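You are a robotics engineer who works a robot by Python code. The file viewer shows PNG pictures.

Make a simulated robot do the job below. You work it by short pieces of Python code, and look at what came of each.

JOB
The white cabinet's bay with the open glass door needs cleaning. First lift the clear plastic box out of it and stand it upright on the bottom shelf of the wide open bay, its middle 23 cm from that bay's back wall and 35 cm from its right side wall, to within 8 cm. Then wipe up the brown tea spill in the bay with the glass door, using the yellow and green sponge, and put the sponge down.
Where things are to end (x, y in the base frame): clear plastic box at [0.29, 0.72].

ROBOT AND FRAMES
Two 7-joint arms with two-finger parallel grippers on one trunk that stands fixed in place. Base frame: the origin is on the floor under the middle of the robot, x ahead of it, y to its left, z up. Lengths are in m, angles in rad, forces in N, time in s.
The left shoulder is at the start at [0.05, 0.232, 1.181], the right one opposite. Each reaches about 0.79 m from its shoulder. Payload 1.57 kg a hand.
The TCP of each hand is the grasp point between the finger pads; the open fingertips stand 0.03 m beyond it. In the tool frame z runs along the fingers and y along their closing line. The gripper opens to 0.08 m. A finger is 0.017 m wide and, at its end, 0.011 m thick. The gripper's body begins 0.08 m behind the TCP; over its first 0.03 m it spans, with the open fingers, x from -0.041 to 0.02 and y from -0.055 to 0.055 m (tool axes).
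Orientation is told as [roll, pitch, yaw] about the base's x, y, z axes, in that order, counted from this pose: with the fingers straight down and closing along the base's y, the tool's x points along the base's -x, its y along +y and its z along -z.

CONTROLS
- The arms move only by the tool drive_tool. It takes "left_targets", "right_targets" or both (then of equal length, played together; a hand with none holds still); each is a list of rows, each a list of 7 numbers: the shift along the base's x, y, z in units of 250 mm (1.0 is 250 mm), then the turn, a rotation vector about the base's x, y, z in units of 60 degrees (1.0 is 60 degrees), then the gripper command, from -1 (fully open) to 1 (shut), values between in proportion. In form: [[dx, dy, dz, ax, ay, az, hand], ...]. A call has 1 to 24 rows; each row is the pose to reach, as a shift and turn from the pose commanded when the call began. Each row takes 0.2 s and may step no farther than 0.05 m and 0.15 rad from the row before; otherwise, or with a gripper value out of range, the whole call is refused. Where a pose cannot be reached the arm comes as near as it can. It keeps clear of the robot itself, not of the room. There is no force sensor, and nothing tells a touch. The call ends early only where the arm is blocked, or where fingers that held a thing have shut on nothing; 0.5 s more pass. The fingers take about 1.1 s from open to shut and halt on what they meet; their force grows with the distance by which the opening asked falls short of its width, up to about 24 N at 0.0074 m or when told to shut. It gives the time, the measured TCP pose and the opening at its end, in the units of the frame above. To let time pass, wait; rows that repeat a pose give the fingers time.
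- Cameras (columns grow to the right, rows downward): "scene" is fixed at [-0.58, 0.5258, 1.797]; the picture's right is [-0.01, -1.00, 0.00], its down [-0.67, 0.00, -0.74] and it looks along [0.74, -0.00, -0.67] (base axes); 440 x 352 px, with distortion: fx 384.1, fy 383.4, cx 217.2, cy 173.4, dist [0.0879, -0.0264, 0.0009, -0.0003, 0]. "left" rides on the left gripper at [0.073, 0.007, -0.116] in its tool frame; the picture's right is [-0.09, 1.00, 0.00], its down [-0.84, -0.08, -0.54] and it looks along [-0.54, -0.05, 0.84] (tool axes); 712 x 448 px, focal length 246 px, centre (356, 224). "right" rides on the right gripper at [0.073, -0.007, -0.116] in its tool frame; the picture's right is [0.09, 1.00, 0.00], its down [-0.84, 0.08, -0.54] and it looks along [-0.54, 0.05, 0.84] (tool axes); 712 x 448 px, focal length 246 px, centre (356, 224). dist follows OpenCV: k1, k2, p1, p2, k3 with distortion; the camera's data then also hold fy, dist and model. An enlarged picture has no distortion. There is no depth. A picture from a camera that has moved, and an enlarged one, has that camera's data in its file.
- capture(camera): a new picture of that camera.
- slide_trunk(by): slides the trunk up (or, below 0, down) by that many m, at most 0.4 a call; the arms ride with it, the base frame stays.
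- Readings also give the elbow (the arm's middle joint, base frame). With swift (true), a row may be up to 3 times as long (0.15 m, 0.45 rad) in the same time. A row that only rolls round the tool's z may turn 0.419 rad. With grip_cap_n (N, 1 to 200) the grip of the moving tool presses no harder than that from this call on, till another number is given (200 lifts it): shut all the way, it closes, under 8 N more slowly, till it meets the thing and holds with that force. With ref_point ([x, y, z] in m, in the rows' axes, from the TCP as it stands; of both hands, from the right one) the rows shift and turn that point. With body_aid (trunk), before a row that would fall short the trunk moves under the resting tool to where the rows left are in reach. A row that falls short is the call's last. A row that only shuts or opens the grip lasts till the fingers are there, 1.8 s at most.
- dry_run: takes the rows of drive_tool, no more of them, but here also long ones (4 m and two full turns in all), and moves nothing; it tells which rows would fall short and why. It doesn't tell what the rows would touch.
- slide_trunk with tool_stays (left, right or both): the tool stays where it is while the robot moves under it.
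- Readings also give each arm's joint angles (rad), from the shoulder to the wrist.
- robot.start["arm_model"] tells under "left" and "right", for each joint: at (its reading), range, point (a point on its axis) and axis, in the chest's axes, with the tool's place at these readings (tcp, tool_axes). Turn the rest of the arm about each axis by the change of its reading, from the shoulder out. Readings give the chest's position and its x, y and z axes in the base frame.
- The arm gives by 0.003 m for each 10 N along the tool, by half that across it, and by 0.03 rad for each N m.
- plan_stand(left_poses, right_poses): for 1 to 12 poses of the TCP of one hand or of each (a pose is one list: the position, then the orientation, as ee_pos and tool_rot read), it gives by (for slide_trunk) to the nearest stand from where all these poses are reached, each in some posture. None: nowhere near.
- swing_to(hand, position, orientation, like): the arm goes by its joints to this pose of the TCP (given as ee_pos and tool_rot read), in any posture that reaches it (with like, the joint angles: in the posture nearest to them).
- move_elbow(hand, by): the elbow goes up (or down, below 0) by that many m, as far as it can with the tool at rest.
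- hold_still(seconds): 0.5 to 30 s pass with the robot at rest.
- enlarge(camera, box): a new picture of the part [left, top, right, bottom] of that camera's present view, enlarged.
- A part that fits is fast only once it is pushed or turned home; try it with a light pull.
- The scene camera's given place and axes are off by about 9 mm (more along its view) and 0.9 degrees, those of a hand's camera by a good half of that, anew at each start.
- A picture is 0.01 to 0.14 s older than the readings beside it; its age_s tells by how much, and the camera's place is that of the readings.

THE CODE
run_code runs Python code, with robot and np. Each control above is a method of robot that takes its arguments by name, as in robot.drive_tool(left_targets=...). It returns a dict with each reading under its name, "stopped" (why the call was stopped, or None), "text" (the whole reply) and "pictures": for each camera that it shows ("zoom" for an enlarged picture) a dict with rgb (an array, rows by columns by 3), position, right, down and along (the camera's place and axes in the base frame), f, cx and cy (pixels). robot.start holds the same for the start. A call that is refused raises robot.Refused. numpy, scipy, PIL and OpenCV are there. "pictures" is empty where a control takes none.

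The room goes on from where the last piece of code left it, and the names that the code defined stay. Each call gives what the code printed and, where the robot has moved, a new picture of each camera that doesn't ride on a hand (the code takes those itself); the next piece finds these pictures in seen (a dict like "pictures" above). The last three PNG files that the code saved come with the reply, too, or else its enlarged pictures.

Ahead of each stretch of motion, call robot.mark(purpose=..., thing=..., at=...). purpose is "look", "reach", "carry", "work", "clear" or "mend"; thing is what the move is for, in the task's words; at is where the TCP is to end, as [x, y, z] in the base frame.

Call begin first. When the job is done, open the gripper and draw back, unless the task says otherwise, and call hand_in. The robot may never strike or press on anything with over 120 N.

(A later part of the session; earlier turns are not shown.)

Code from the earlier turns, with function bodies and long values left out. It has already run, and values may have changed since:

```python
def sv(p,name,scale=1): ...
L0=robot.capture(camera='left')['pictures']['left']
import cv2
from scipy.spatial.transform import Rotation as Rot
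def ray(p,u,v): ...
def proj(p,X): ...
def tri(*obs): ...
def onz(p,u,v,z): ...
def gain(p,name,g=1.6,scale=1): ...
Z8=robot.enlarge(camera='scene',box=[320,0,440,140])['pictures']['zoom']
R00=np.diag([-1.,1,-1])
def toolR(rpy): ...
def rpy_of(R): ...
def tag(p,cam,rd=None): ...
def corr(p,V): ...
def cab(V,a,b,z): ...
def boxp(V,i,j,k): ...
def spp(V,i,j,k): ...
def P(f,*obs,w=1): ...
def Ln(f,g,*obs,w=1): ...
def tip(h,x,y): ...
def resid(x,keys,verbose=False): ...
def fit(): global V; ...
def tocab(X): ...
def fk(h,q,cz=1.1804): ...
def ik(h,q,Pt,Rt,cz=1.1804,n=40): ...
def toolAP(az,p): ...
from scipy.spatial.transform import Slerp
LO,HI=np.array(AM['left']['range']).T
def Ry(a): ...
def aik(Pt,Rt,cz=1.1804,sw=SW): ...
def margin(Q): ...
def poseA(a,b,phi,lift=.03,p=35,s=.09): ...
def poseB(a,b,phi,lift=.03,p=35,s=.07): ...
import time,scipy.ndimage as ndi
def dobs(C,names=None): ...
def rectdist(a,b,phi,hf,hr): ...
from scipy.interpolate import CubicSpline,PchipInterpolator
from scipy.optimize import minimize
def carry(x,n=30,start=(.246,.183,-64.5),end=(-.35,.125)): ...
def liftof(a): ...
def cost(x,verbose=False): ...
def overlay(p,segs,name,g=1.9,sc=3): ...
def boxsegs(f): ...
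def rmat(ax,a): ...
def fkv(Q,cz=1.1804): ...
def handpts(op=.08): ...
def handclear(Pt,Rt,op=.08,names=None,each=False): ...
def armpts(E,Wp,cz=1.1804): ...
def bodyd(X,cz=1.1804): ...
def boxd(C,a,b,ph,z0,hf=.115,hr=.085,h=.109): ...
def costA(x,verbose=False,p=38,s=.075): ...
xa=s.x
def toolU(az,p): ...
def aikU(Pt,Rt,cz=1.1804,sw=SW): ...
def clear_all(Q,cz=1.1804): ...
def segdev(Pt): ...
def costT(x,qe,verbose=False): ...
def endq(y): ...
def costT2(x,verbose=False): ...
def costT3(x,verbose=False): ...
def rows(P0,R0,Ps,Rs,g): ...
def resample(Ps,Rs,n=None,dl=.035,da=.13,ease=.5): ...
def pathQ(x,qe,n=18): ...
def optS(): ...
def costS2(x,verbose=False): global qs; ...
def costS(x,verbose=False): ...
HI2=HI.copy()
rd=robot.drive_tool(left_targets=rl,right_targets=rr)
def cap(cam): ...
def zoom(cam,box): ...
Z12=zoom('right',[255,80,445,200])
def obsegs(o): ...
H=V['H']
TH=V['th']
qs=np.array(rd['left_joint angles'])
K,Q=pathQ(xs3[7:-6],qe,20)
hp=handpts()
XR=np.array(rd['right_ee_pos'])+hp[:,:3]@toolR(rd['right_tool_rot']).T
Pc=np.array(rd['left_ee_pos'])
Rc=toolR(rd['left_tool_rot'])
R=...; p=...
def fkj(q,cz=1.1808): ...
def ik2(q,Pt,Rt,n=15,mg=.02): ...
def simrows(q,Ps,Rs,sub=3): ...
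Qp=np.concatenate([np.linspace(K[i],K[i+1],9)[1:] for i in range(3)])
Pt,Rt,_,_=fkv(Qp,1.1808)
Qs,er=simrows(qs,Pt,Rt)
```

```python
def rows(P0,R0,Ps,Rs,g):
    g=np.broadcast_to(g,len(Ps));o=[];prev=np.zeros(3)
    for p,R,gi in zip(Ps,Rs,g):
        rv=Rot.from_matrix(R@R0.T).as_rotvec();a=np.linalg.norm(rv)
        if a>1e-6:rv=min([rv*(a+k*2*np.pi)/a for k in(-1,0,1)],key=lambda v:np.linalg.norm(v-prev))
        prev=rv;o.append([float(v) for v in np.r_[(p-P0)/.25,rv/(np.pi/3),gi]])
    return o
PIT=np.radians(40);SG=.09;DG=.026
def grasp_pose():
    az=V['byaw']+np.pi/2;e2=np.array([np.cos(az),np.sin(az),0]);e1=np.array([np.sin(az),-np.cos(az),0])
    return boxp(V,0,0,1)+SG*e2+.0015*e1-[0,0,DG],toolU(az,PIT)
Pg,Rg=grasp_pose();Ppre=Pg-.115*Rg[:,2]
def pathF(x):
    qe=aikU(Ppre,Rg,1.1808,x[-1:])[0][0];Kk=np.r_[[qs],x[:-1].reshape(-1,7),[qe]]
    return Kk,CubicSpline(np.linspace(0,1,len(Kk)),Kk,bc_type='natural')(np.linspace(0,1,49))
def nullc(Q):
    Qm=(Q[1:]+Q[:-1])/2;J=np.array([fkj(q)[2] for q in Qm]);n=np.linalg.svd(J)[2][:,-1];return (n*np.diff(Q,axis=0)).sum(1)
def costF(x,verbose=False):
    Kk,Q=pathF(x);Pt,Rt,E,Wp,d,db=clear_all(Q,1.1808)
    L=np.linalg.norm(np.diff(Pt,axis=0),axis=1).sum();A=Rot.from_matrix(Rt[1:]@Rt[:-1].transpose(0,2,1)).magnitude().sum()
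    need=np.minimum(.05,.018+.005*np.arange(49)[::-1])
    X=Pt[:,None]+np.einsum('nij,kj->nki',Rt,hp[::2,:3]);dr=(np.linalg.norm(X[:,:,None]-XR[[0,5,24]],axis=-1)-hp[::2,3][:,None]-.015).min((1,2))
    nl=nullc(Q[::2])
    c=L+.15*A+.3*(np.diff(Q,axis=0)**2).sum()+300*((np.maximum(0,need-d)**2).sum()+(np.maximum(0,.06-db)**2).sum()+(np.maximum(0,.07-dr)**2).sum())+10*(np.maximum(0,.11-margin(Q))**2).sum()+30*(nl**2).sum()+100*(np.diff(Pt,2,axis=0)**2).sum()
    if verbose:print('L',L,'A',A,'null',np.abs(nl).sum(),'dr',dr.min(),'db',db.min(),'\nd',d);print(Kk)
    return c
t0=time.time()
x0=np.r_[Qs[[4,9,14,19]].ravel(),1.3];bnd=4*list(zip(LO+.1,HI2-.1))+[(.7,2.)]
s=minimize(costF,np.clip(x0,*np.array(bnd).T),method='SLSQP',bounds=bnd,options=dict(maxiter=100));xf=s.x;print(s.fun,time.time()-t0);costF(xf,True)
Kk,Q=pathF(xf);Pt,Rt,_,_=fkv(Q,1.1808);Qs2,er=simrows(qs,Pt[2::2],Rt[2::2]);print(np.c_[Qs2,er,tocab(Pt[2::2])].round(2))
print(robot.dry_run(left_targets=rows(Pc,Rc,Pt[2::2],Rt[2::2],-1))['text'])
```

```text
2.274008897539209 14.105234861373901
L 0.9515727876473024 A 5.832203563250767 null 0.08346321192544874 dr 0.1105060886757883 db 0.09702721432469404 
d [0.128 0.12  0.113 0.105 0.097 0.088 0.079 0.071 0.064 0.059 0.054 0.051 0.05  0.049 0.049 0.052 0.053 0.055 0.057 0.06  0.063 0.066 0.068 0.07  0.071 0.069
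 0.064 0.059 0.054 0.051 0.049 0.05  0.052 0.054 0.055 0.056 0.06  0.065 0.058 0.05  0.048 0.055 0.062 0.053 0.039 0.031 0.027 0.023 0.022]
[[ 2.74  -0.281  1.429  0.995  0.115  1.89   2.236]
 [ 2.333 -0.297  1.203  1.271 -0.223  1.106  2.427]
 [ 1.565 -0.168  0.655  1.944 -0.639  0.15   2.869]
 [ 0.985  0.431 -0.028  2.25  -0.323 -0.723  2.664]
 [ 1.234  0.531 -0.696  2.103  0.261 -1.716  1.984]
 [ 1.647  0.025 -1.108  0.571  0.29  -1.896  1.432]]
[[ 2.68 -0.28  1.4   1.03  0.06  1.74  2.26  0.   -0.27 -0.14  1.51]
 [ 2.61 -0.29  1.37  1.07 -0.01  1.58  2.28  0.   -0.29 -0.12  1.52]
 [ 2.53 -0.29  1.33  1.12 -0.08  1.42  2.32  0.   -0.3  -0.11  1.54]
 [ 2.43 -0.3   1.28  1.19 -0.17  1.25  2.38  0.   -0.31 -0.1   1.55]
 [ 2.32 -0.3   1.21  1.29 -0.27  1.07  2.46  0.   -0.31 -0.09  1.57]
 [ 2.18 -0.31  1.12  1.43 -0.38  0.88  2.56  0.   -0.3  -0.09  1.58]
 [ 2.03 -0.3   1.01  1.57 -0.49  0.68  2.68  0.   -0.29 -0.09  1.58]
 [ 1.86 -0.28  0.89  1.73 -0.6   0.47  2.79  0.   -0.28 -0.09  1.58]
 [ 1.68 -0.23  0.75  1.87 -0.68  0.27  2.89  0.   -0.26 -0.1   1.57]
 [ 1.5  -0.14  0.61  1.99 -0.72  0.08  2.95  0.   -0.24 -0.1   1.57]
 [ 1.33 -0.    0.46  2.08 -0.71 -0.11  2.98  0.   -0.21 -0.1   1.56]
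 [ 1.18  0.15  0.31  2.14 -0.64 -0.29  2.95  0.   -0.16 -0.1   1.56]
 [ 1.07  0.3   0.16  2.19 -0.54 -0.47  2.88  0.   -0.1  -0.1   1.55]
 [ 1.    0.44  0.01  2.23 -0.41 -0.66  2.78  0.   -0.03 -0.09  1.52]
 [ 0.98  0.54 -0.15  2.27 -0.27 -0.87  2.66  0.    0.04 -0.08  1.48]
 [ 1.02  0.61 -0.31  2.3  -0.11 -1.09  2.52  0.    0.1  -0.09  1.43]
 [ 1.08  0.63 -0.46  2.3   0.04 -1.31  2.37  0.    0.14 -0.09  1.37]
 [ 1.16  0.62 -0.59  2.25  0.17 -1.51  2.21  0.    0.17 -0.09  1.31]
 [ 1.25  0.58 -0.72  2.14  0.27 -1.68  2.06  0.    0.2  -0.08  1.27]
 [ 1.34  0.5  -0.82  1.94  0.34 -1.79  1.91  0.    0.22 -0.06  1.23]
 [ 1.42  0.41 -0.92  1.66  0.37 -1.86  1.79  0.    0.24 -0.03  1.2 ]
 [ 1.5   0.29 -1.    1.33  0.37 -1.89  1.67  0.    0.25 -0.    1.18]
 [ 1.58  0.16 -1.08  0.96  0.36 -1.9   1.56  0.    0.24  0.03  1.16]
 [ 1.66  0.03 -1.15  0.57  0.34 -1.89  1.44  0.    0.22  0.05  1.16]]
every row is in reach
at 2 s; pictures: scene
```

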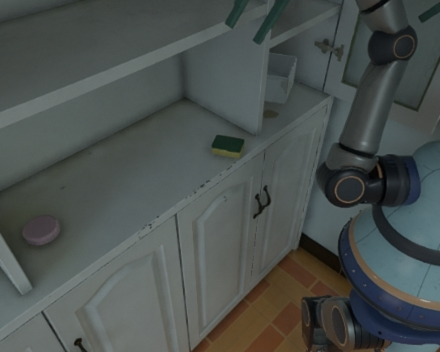

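```python
print('hinge',[tocab(tri((corr(Z8,V),a/3,b/3),(corr(Z12,V),c/2,d/2))[0]) for a,b,c,d in[(352,302,110,582),(437,282,52,574)]])
_costF=costF
def costF2(x):
    Q=pathF(x)[1];return _costF(x)+10*(np.maximum(0,Q[:,6]-2.55)**2).sum()+.3*(x[-1]-1.5)**2
s=minimize(costF2,xf,method='SLSQP',bounds=bnd,options=dict(maxiter=80));xf=s.x;costF(xf,True)
Kk,Q=pathF(xf);Pt,Rt,_,_=fkv(Q,1.1808);Qs2,er=simrows(qs,np.r_[Pt[2::2],[Ppre*.5+Pg*.5,Pg]],np.r_[Rt[2::2],[Rg,Rg]]);print(np.c_[Qs2,er].round(2));qg=Qs2[-1]
def boxpose(a,b,ph,lift):
    az=TH+np.radians(ph);e2=np.array([np.cos(az),np.sin(az),0]);e1=np.array([np.sin(az),-np.cos(az),0])
    return cab(V,a,b,H+V['bh']-DG+lift)-e1*(V['bL']/2-.0015)+e2*(SG-V['bW']/2),toolU(az,PIT)
bc=tocab(boxp(V,.5,.5,0));bstart=(bc[0],bc[1],np.degrees(V['byaw']+np.pi/2-TH));print(bstart,tocab([.29,.72,1]))
def costC(x,verbose=False):
    T=carry(x,31,start=bstart,end=(-.36,.124));c=0;q=qg
    for i,(a,b,ph) in enumerate(T):
        d,ds=rectdist(a,b,ph,.115,.085);Pt,Rt=boxpose(a,b,ph,liftof(a));qn,e=ik2(q,Pt,Rt,4);c+=.3*((qn-q)**2).sum();q=qn
        dh=handclear(Pt[None],Rt[None],0,('div',))[0];m=margin(q)
        c+=3e3*(max(0,.05-d)**2+max(0,.06-ds)**2+max(0,.04-dh)**2)+20*max(0,.2-m)**2+1e4*e*e
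        if verbose:
            _,_,E,Wp=fkv(q);U,F=armpts(E,Wp);da=boxd(tocab(np.r_[U[0],F[0]]),a,b,ph,H+liftof(a)).min()-.048
            print(np.array([a,b,ph]),np.array([d,ds,dh,da,bodyd(U[0,3:]).min()-.045,min(v.min() for v in dobs(tocab(F[0])).values())-.045]),round(m,2),q.round(2),round(e,4))
    D=np.diff(T*[1,1,1/300],axis=0);c+=60*(D**2).sum()+900*(np.diff(D,axis=0)**2).sum()+(T[-1,2]/25)**2
    return c
t0=time.time();s=minimize(costC,xa,method='BFGS',options=dict(maxiter=35,eps=3e-4));xc=s.x;print(s.fun,time.time()-t0);costC(xc,True)
```

```text
hinge [array([0.386, 0.066, 1.181]), array([0.39 , 0.026, 1.202])]
L 1.0101034631225918 A 5.823697150611593 null 0.09921132030584325 dr 0.11090799570242509 db 0.10049279871849719 
d [0.128 0.119 0.11  0.101 0.093 0.085 0.077 0.07  0.065 0.06  0.056 0.053 0.051 0.05  0.049 0.049 0.051 0.053 0.055 0.059 0.062 0.065 0.068 0.067 0.066 0.064
 0.06  0.056 0.053 0.05  0.049 0.05  0.051 0.053 0.054 0.055 0.057 0.065 0.057 0.05  0.049 0.057 0.062 0.05  0.037 0.031 0.027 0.024 0.022]
[[ 2.74  -0.281  1.429  0.995  0.115  1.89   2.236]
 [ 2.371 -0.296  1.218  1.301 -0.218  0.988  2.31 ]
 [ 1.645 -0.151  0.636  1.942 -0.626  0.011  2.549]
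 [ 1.093  0.487  0.02   2.25  -0.06  -0.837  2.374]
 [ 1.292  0.54  -0.669  2.052  0.412 -1.739  1.898]
 [ 1.657  0.03  -1.146  0.571  0.331 -1.892  1.443]]
[[ 2.68 -0.28  1.41  1.04  0.06  1.71  2.24  0.  ]
 [ 2.62 -0.29  1.38  1.08  0.    1.53  2.25  0.  ]
 [ 2.55 -0.29  1.35  1.14 -0.07  1.34  2.26  0.  ]
 [ 2.47 -0.3   1.3   1.22 -0.16  1.15  2.29  0.  ]
 [ 2.36 -0.3   1.22  1.32 -0.27  0.95  2.34  0.  ]
 [ 2.23 -0.31  1.13  1.45 -0.4   0.75  2.4   0.  ]
 [ 2.09 -0.3   1.01  1.59 -0.53  0.54  2.47  0.  ]
 [ 1.92 -0.27  0.87  1.74 -0.64  0.34  2.54  0.  ]
 [ 1.75 -0.21  0.73  1.87 -0.7   0.13  2.61  0.  ]
 [ 1.58 -0.1   0.58  1.99 -0.7  -0.07  2.65  0.  ]
 [ 1.41  0.05  0.44  2.07 -0.62 -0.25  2.65  0.  ]
 [ 1.28  0.21  0.31  2.14 -0.49 -0.42  2.62  0.  ]
 [ 1.17  0.36  0.18  2.2  -0.33 -0.59  2.56  0.  ]
 [ 1.11  0.5   0.05  2.24 -0.16 -0.77  2.49  0.  ]
 [ 1.09  0.6  -0.1   2.27  0.01 -0.96  2.4   0.  ]
 [ 1.11  0.66 -0.26  2.29  0.16 -1.16  2.3   0.  ]
 [ 1.17  0.67 -0.41  2.27  0.28 -1.36  2.19  0.  ]
 [ 1.24  0.65 -0.56  2.21  0.38 -1.54  2.08  0.  ]
 [ 1.31  0.59 -0.69  2.09  0.44 -1.69  1.96  0.  ]
 [ 1.39  0.51 -0.81  1.89  0.47 -1.8   1.86  0.  ]
 [ 1.46  0.41 -0.92  1.62  0.47 -1.86  1.75  0.  ]
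 [ 1.53  0.29 -1.01  1.3   0.45 -1.89  1.65  0.  ]
 [ 1.6   0.17 -1.11  0.94  0.42 -1.89  1.56  0.  ]
 [ 1.67  0.03 -1.19  0.57  0.38 -1.89  1.46  0.  ]
 [ 1.6   0.11 -1.2   0.57  0.37 -1.78  1.45  0.  ]
 [ 1.56  0.13 -1.21  0.45  0.36 -1.63  1.43  0.  ]]
(np.float64(0.24587776763782151), np.float64(0.18345681728267052), np.float64(25.517824314751483)) [-0.359  0.124  1.   ]
7.305782793722448 14.650676488876343
[ 0.246  0.183 25.518] [0.018 0.501 0.122 0.081 0.118 0.009] 0.37 [ 1.61  0.11 -1.2   0.4   0.37 -1.63  1.39] 0.0
[ 0.234  0.14  17.059] [0.041 0.453 0.094 0.081 0.147 0.034] 0.22 [ 1.64  0.44 -1.46  1.08  0.67 -1.79  1.56] 0.0018
[0.222 0.097 8.623] [0.066 0.41  0.068 0.079 0.157 0.056] 0.18 [ 1.62  0.61 -1.44  1.44  0.71 -1.83  1.57] 0.0
[0.21  0.056 0.232] [0.094 0.371 0.046 0.079 0.164 0.069] 0.18 [ 1.61  0.74 -1.42  1.7   0.74 -1.82  1.56] 0.0
[ 0.198  0.018 -8.091] [0.081 0.339 0.037 0.08  0.169 0.088] 0.22 [ 1.61  0.85 -1.4   1.9   0.77 -1.79  1.52] 0.0
[  0.186  -0.016 -16.324] [0.071 0.314 0.04  0.081 0.173 0.105] 0.28 [ 1.6   0.96 -1.38  2.07  0.8  -1.72  1.46] 0.0
[  0.173  -0.045 -24.445] [0.065 0.287 0.047 0.081 0.176 0.123] 0.33 [ 1.59  1.07 -1.36  2.19  0.85 -1.63  1.38] 0.0
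[  0.159  -0.069 -32.419] [0.063 0.252 0.049 0.081 0.179 0.132] 0.24 [ 1.59  1.19 -1.33  2.27  0.9  -1.5   1.27] 0.0
[  0.145  -0.087 -40.158] [0.062 0.219 0.047 0.081 0.18  0.133] 0.2 [ 1.58  1.3  -1.31  2.31  0.97 -1.37  1.13] 0.0
[  0.13   -0.102 -47.565] [0.06  0.193 0.045 0.081 0.181 0.131] 0.18 [ 1.58  1.4  -1.29  2.33  1.08 -1.23  0.95] 0.0
[  0.114  -0.114 -54.541] [0.058 0.173 0.043 0.081 0.181 0.13 ] 0.19 [ 1.58  1.5  -1.28  2.32  1.21 -1.12  0.76] 0.0
[  0.096  -0.124 -60.986] [0.056 0.159 0.043 0.081 0.18  0.131] 0.21 [ 1.59  1.58 -1.27  2.3   1.37 -1.03  0.54] 0.0
[  0.076  -0.134 -66.802] [0.057 0.148 0.045 0.081 0.179 0.136] 0.24 [ 1.6   1.65 -1.26  2.28  1.54 -0.99  0.32] 0.0
[  0.053  -0.144 -71.885] [0.059 0.139 0.051 0.081 0.177 0.132] 0.26 [ 1.61  1.72 -1.25  2.25  1.71 -0.98  0.12] 0.0
[  0.03   -0.153 -76.109] [0.064 0.113 0.058 0.081 0.175 0.124] 0.28 [ 1.63  1.78 -1.25  2.23  1.86 -1.01 -0.06] 0.0
[  0.004  -0.161 -79.342] [0.069 0.091 0.067 0.081 0.172 0.117] 0.3 [ 1.66  1.85 -1.24  2.21  1.98 -1.06 -0.21] 0.0
[ -0.021  -0.166 -81.453] [0.072 0.074 0.079 0.081 0.169 0.115] 0.31 [ 1.68  1.92 -1.25  2.2   2.07 -1.1  -0.33] 0.0
[ -0.047  -0.169 -82.311] [0.072 0.063 0.094 0.079 0.165 0.115] 0.33 [ 1.7   1.99 -1.26  2.18  2.14 -1.15 -0.43] 0.0
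[ -0.073  -0.167 -81.784] [0.066 0.059 0.111 0.072 0.16  0.115] 0.36 [ 1.72  2.06 -1.26  2.16  2.18 -1.2  -0.51] 0.0
[ -0.098  -0.16  -79.793] [0.056 0.062 0.13  0.069 0.156 0.115] 0.39 [ 1.74  2.13 -1.27  2.12  2.2  -1.25 -0.56] 0.0
[ -0.122  -0.149 -76.466] [0.05  0.07  0.151 0.074 0.152 0.115] 0.38 [ 1.74  2.19 -1.26  2.08  2.2  -1.28 -0.59] 0.0
[ -0.145  -0.133 -71.982] [0.065 0.082 0.175 0.081 0.148 0.115] 0.33 [ 1.74  2.23 -1.26  2.03  2.19 -1.3  -0.61] 0.0
[ -0.169  -0.114 -66.523] [0.085 0.098 0.2   0.081 0.145 0.115] 0.29 [ 1.74  2.27 -1.25  1.98  2.16 -1.31 -0.61] 0.0
[ -0.192  -0.091 -60.268] [0.097 0.115 0.227 0.081 0.144 0.114] 0.27 [ 1.73  2.3  -1.25  1.93  2.13 -1.29 -0.6 ] 0.0
[ -0.215  -0.066 -53.397] [0.097 0.136 0.257 0.081 0.143 0.113] 0.25 [ 1.71  2.32 -1.24  1.87  2.08 -1.27 -0.57] 0.0
[ -0.239  -0.038 -46.072] [0.099 0.16  0.287 0.081 0.144 0.111] 0.24 [ 1.68  2.33 -1.24  1.81  2.02 -1.23 -0.52] 0.0
[ -0.263  -0.008 -38.384] [0.125 0.189 0.317 0.081 0.145 0.111] 0.24 [ 1.66  2.33 -1.25  1.76  1.96 -1.17 -0.46] 0.0
[ -0.287   0.024 -30.406] [0.155 0.221 0.346 0.081 0.146 0.113] 0.24 [ 1.63  2.32 -1.28  1.71  1.88 -1.09 -0.38] 0.0
[ -0.311   0.056 -22.21 ] [0.158 0.257 0.363 0.081 0.149 0.114] 0.26 [ 1.59  2.31 -1.3   1.67  1.8  -1.01 -0.27] 0.0
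[ -0.336   0.09  -13.868] [0.131 0.297 0.38  0.081 0.153 0.115] 0.29 [ 1.55  2.28 -1.33  1.61  1.7  -0.93 -0.14] 0.0
[-0.36   0.124 -5.454] [0.106 0.34  0.395 0.081 0.158 0.113] 0.34 [ 1.49  2.23 -1.33  1.55  1.6  -0.87  0.03] 0.0
at 2 s; pictures: none, as the robot has not moved
```

```python
T=carry(xc,31,start=bstart,end=(-.36,.124));BP=[boxpose(a,b,ph,liftof(a)) for a,b,ph in T[3::3]]
Ps=np.r_[Pt[4::4],[Pg],[p for p,R in BP]];Rs=np.r_[Rt[4::4],[Rg],[R for p,R in BP]];print(len(Ps))
print(robot.dry_run(left_targets=rows(Pc,Rc,Ps,Rs,-1))['text'])
Qf=CubicSpline(np.linspace(0,1,len(Kk)),Kk,bc_type='natural')(np.linspace(0,1,300));Pf,Rf,_,_=fkv(Qf,1.1808)
PA,RA=resample(Pf,Rf,46,.035,.14);print(Rot.from_matrix(RA[1:]@RA[:-1].transpose(0,2,1)).magnitude().round(3),np.linalg.norm(np.diff(PA,axis=0),axis=1))
Qa,er=simrows(qs,PA,RA);print(Qa[23],er.max())
print(robot.dry_run(left_targets=rows(Pc,Rc,PA[:24],RA[:24],-1))['text'])
```

```text
23
every row is in reach
[0.133 0.135 0.137 0.138 0.139 0.14  0.14  0.14  0.14  0.14  0.14  0.14  0.14  0.138 0.135 0.129 0.123 0.119 0.117 0.115 0.114 0.114 0.113 0.114 0.114 0.115
 0.116 0.118 0.119 0.121 0.124 0.126 0.129 0.131 0.132 0.133 0.133 0.133 0.133 0.133 0.135 0.137 0.138 0.137 0.068] [0.023 0.022 0.02  0.017 0.015 0.012 0.011 0.009 0.009 0.008 0.009 0.01  0.014 0.017 0.022 0.026 0.028 0.029 0.03  0.03  0.03  0.031 0.031 0.031 0.03  0.03
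 0.03  0.03  0.029 0.029 0.028 0.027 0.026 0.025 0.024 0.023 0.023 0.024 0.024 0.023 0.022 0.02  0.018 0.019 0.011]
[ 1.094  0.533  0.002  2.248 -0.095 -0.829  2.452] 3.0915712511433482e-06
every row is in reach
at 2 s; pictures: scene
```

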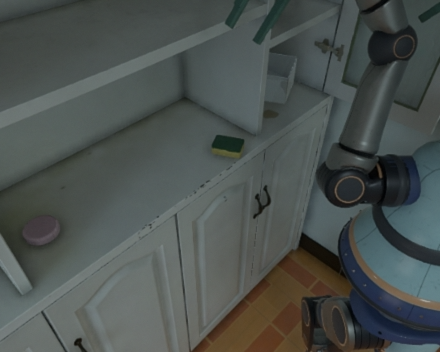

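```python
def cur():return np.array(rd['left_ee_pos']),toolR(rd['left_tool_rot'])
def go(Ps,Rs,g,**kw):
    global rd
    rw=rows(*cur(),Ps,Rs,g);t=robot.dry_run(left_targets=rw)['text']
    if t!='every row is in reach':raise RuntimeError(t)
    rd=robot.drive_tool(left_targets=rw,**kw);p,R=cur()
    print('t',rd['t'],'stopped',rd['stopped'],'err',(p-Ps[-1])*1000,Rot.from_matrix(R@Rs[-1].T).as_rotvec(),'open',rd['left_opening'],'q',rd['left_joint angles'],'cz',rd['chest position'][2])
    if rd['stopped']:raise RuntimeError(rd['text'])
robot.mark(purpose='reach',thing='clear plastic box',at=[float(v) for v in Pg])
go(PA[:24],RA[:24],-1)
assert np.abs(np.array(rd['left_joint angles'])-Qa[23]).max()<.7
go(PA[24:],RA[24:],np.interp(np.arange(22),[8,16],[-1,-.25]))
L2p=cap('left');R2p=cap('right');overlay(L2p,boxsegs(lambda i,j,k:boxp(V,i,j,k)),'l.png',1.8,2);gain(R2p,'r.png',1.8,2)
```

```text
t 8.4 stopped None err [-0.703  0.352  3.541] [-0.001 -0.002 -0.005] open 0.0802 q [1.107, 0.457, 0.044, 2.241, -0.047, -0.824, 2.344] cz 1.1808
t 13.2 stopped None err [-1.985  0.715 -3.005] [0.003 0.002 0.003] open 0.0497 q [1.635, 0.031, -1.096, 0.588, 0.274, -1.904, 1.433] cz 1.1803
at 13 s; pictures: scene, l.png, r.png
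```

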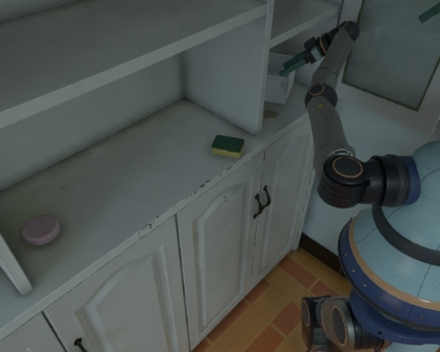

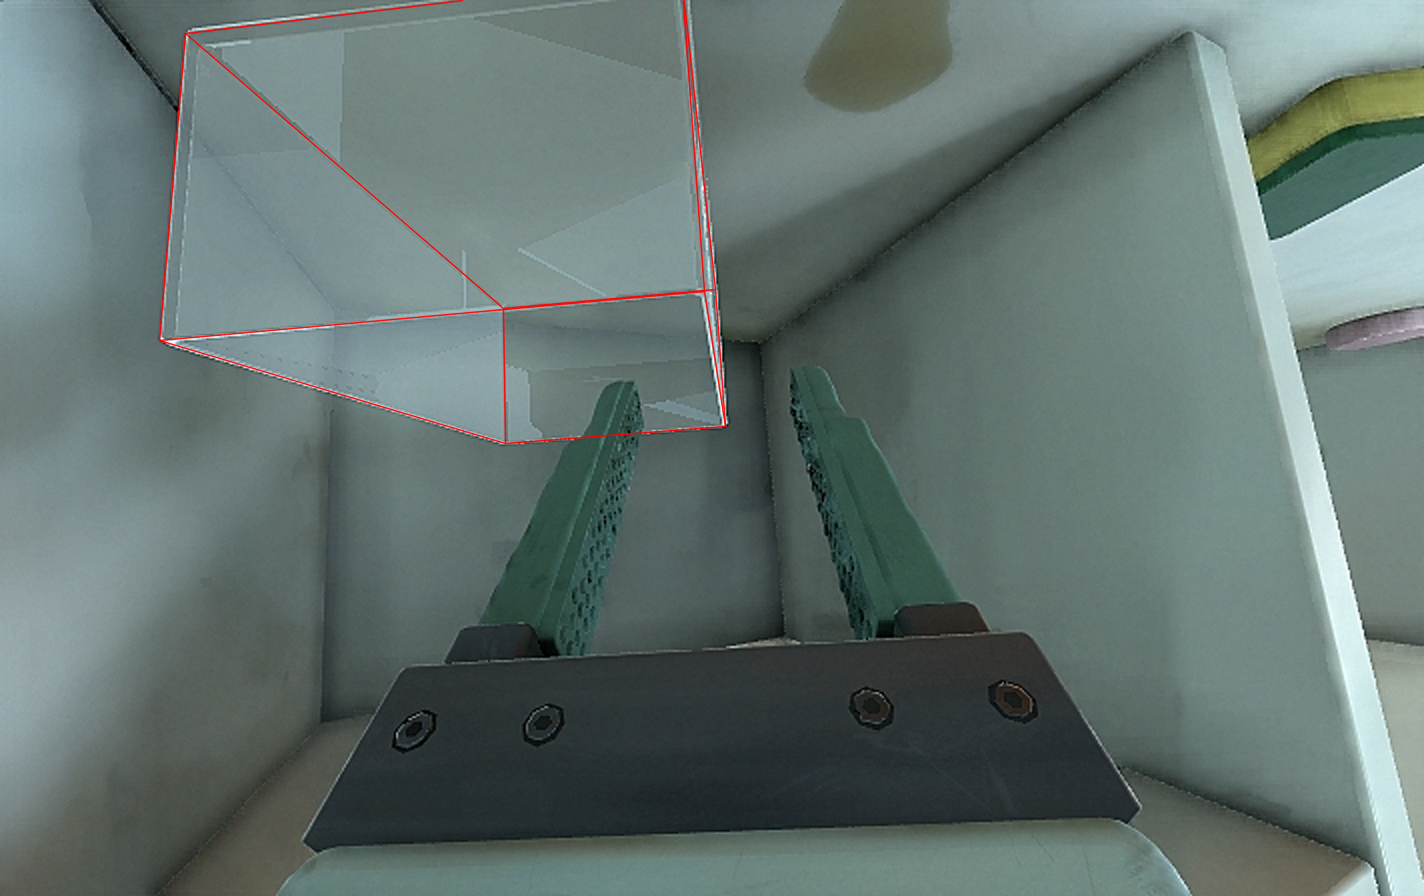

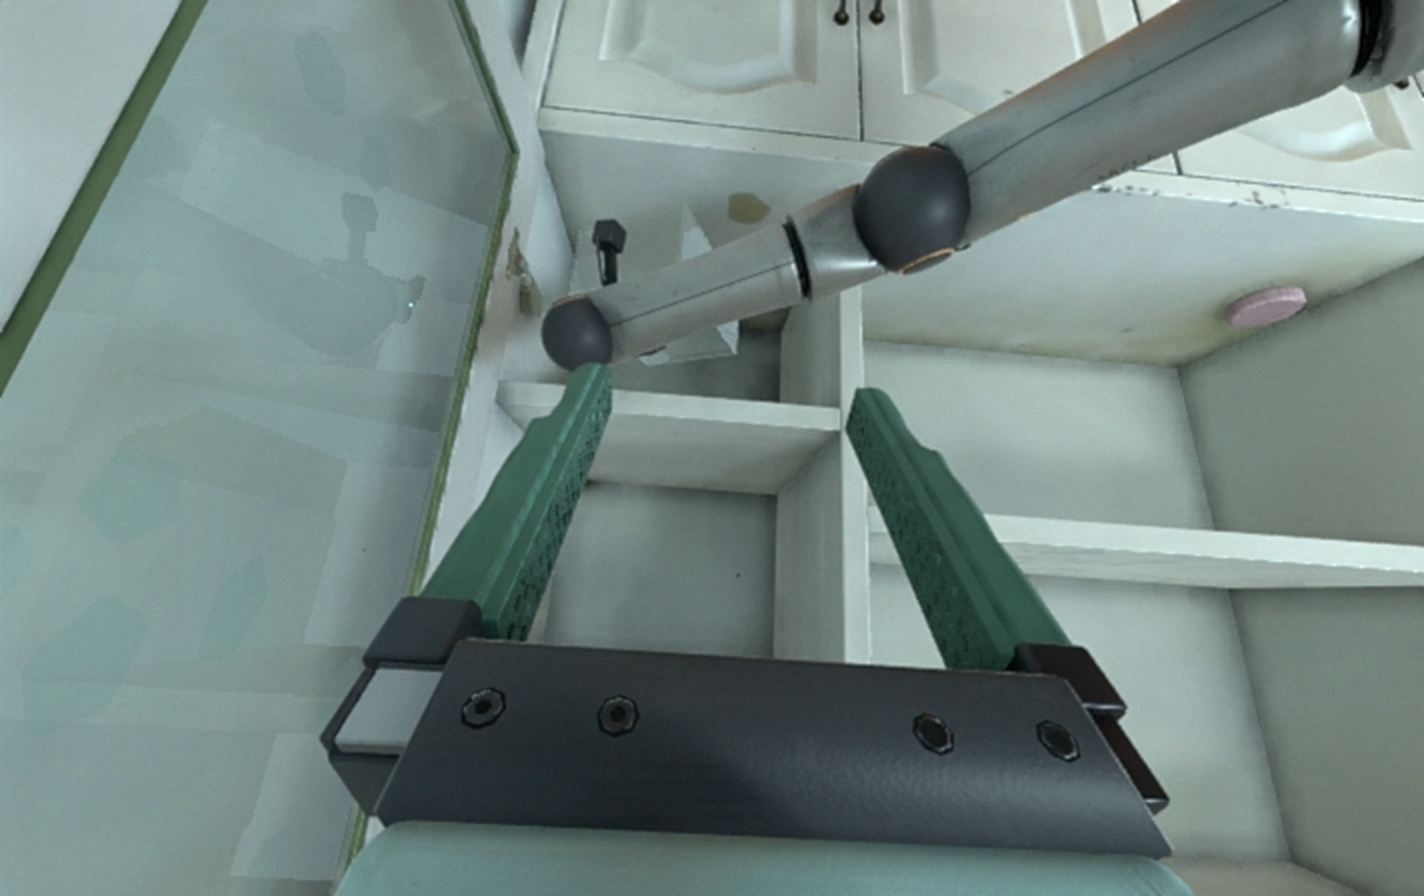

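```python
r=robot.capture(camera='left');print(r['text'],r.keys())
p,R=cur();print(R.T@(L2p['position']-p)*1000,L0['tR'].T@(L0['position']-L0['tP'])*1000)
Z13=zoom('left',[280,120,440,230]);gain(Z13,'z1.png',1.8,2)
overlay(Z13,boxsegs(lambda i,j,k:boxp(V,i,j,k))+[(p+R@[.0085,y,.03],p+R@[.0085,y,-.05]) for y in(-.02485,0,.02485)],'z2.png',1.8,2)
```

```text
taken dict_keys(['stopped', 'text', 'taken', 'pictures'])
[  72.906    5.031 -116.293] [  73.289    5.691 -116.052]
at 13 s; pictures: z1.png, z2.png
```

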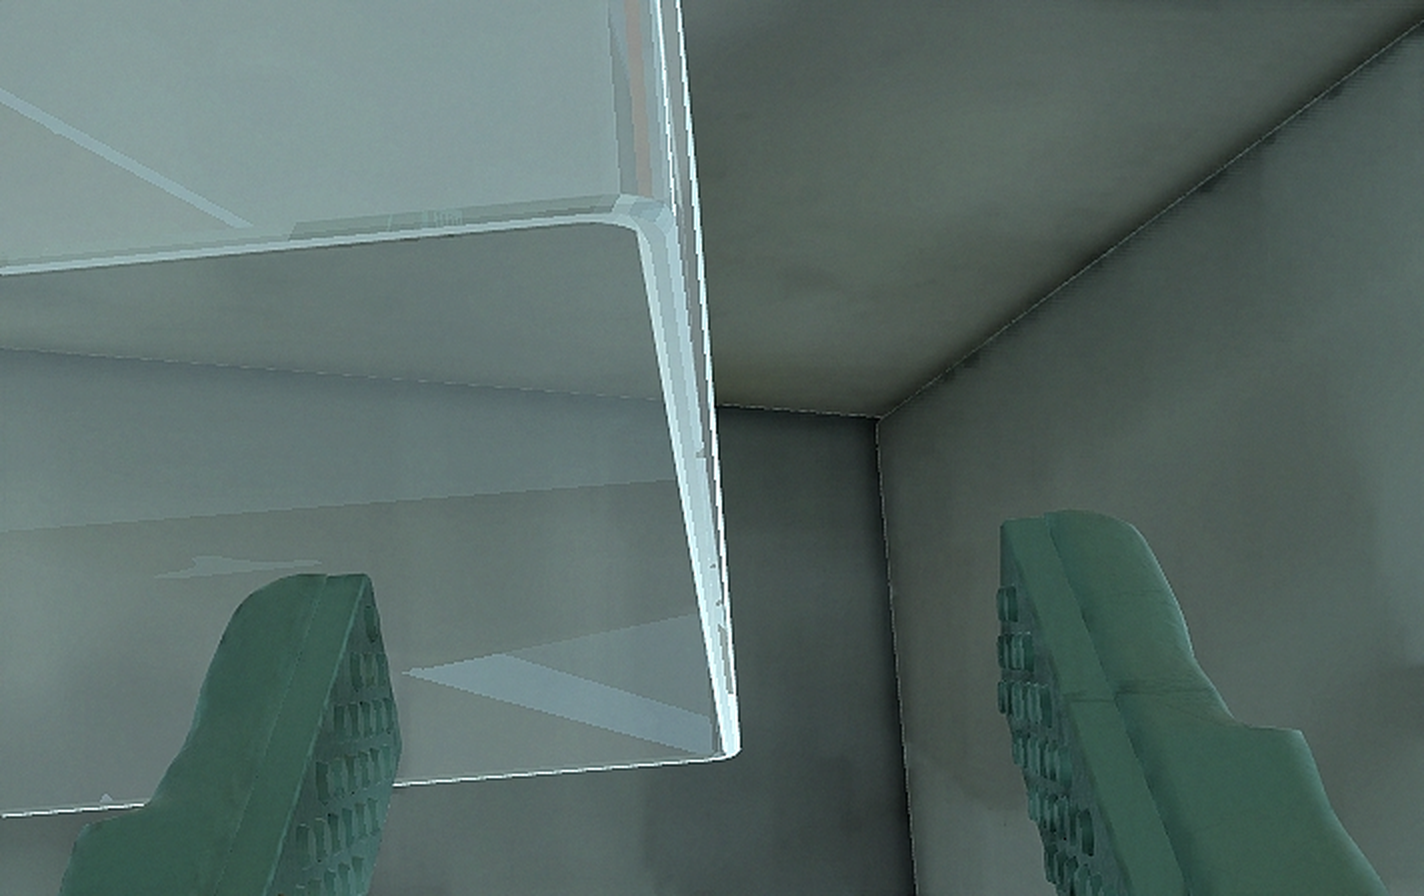

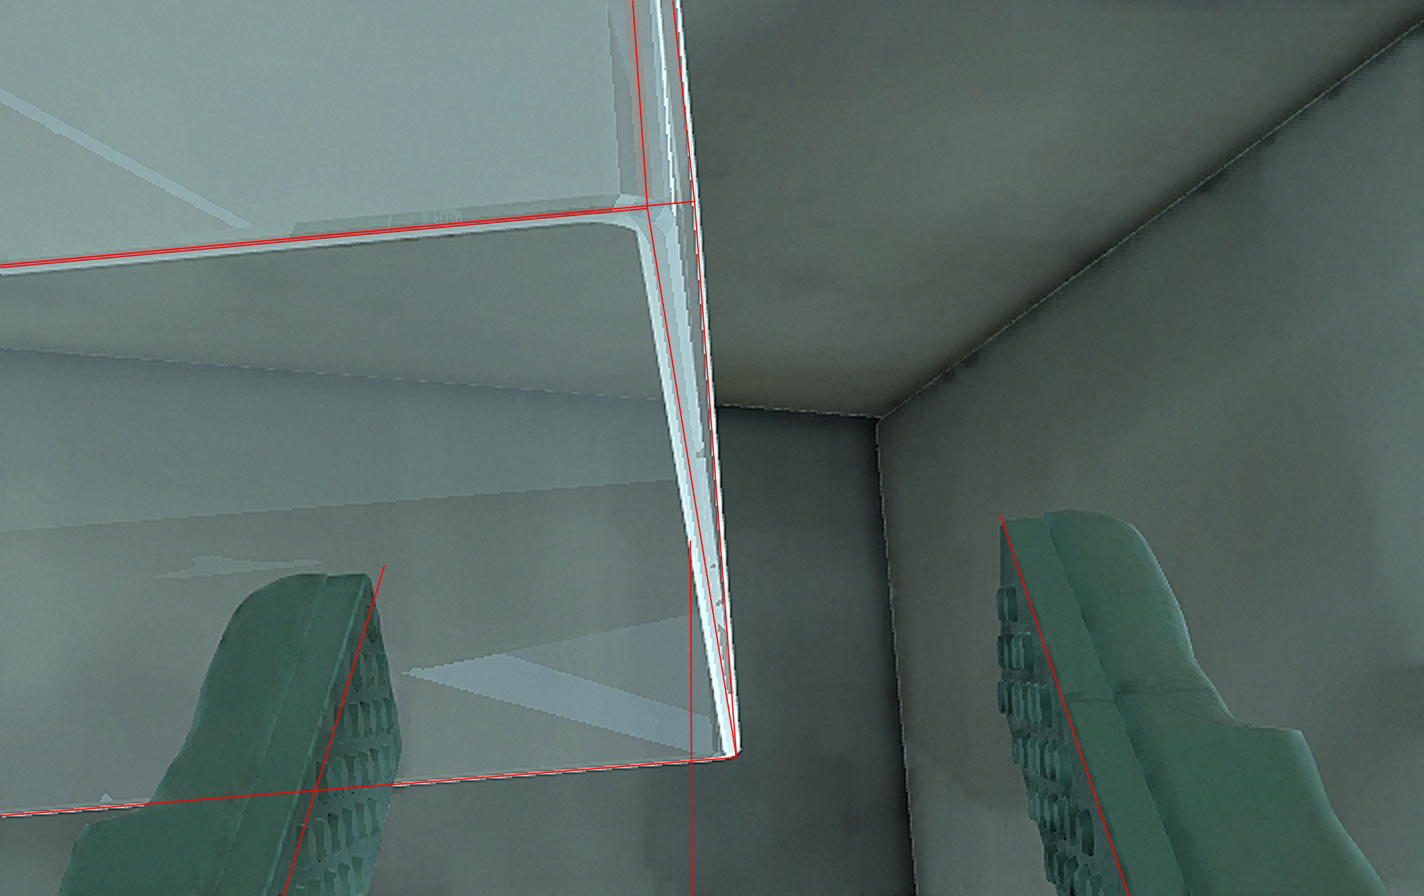

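```python
PIT=np.radians(44);SG=.083;DG=.032
az=V['byaw']+np.pi/2;e2=np.array([np.cos(az),np.sin(az),0]);e1=np.array([np.sin(az),-np.cos(az),0])
Pg=boxp(V,0,0,1)+SG*e2-.001*e1-[0,0,DG];Rg=toolU(az-.003,PIT)
def line(P0,R0,P1,R1,u):
    u=np.array(u,float);return P0+(P1-P0)*u[:,None],Slerp([0,1],Rot.from_matrix([R0,R1]))(u).as_matrix()
Ps,Rs=line(*cur(),Pg,Rg,[.14,.38,.62,.83,.96,1,1])
D=handclear(Ps,Rs,.05,each=True);print({k:round(v.min(),3) for k,v in D.items()})
robot.mark(purpose='reach',thing='clear plastic box',at=[float(v) for v in Pg])
go(Ps,Rs,[-.25,-.2,0,.15,.3,.4,1])
Pg1,Rg1=cur();L3p=cap('left')
A_=cab(V,1,0,0)-cab(V,0,0,0);B_=cab(V,0,1,0)-cab(V,0,0,0)
if np.linalg.norm(Pg1-Pg)<.005:
    robot.mark(purpose='carry',thing='clear plastic box',at=[0.21,0.76,1.078])
    go(*line(Pg1,Rg1,Pg1+[0,0,.024]-.008*A_-.010*B_,Rg1,[.25,.7,1]),1)
L4p=cap('left');R4p=zoom('right',[255,80,445,200])
overlay(L3p,boxsegs(lambda i,j,k:boxp(V,i,j,k)),'z1.png',1.8,2)
p,R=cur();held=lambda i,j,k:p+R@Rg1.T@(boxp(V,i,j,k)-Pg1)
overlay(L4p,boxsegs(held),'z2.png',1.8,2);overlay(R4p,boxsegs(held),'z3.png',1.8,2)
```

```text
{'div': np.float64(0.109), 'right': np.float64(0.064), 'wall': np.float64(0.094), 'back': np.float64(0.196), 'shelfR': np.float64(0.022), 'shelfW': np.float64(0.244), 'divL': np.float64(0.917), 'counter': np.float64(0.052), 'upper': np.float64(0.102), 'leftdoor': np.float64(0.917), 'upR': np.float64(0.022)}
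t 15.2 stopped None err [ 2.202 -1.127  1.116] [-0.002 -0.     0.003] open 0.003 q [1.539, 0.12, -1.047, 0.447, 0.283, -1.655, 1.391] cz 1.1803
t 16.3 stopped None err [-1.675  2.143 -0.9  ] [-0.005  0.01   0.001] open 0.003 q [1.538, 0.188, -1.033, 0.616, 0.288, -1.775, 1.382] cz 1.1803
at 16 s; pictures: scene, z1.png, z2.png, z3.png
```

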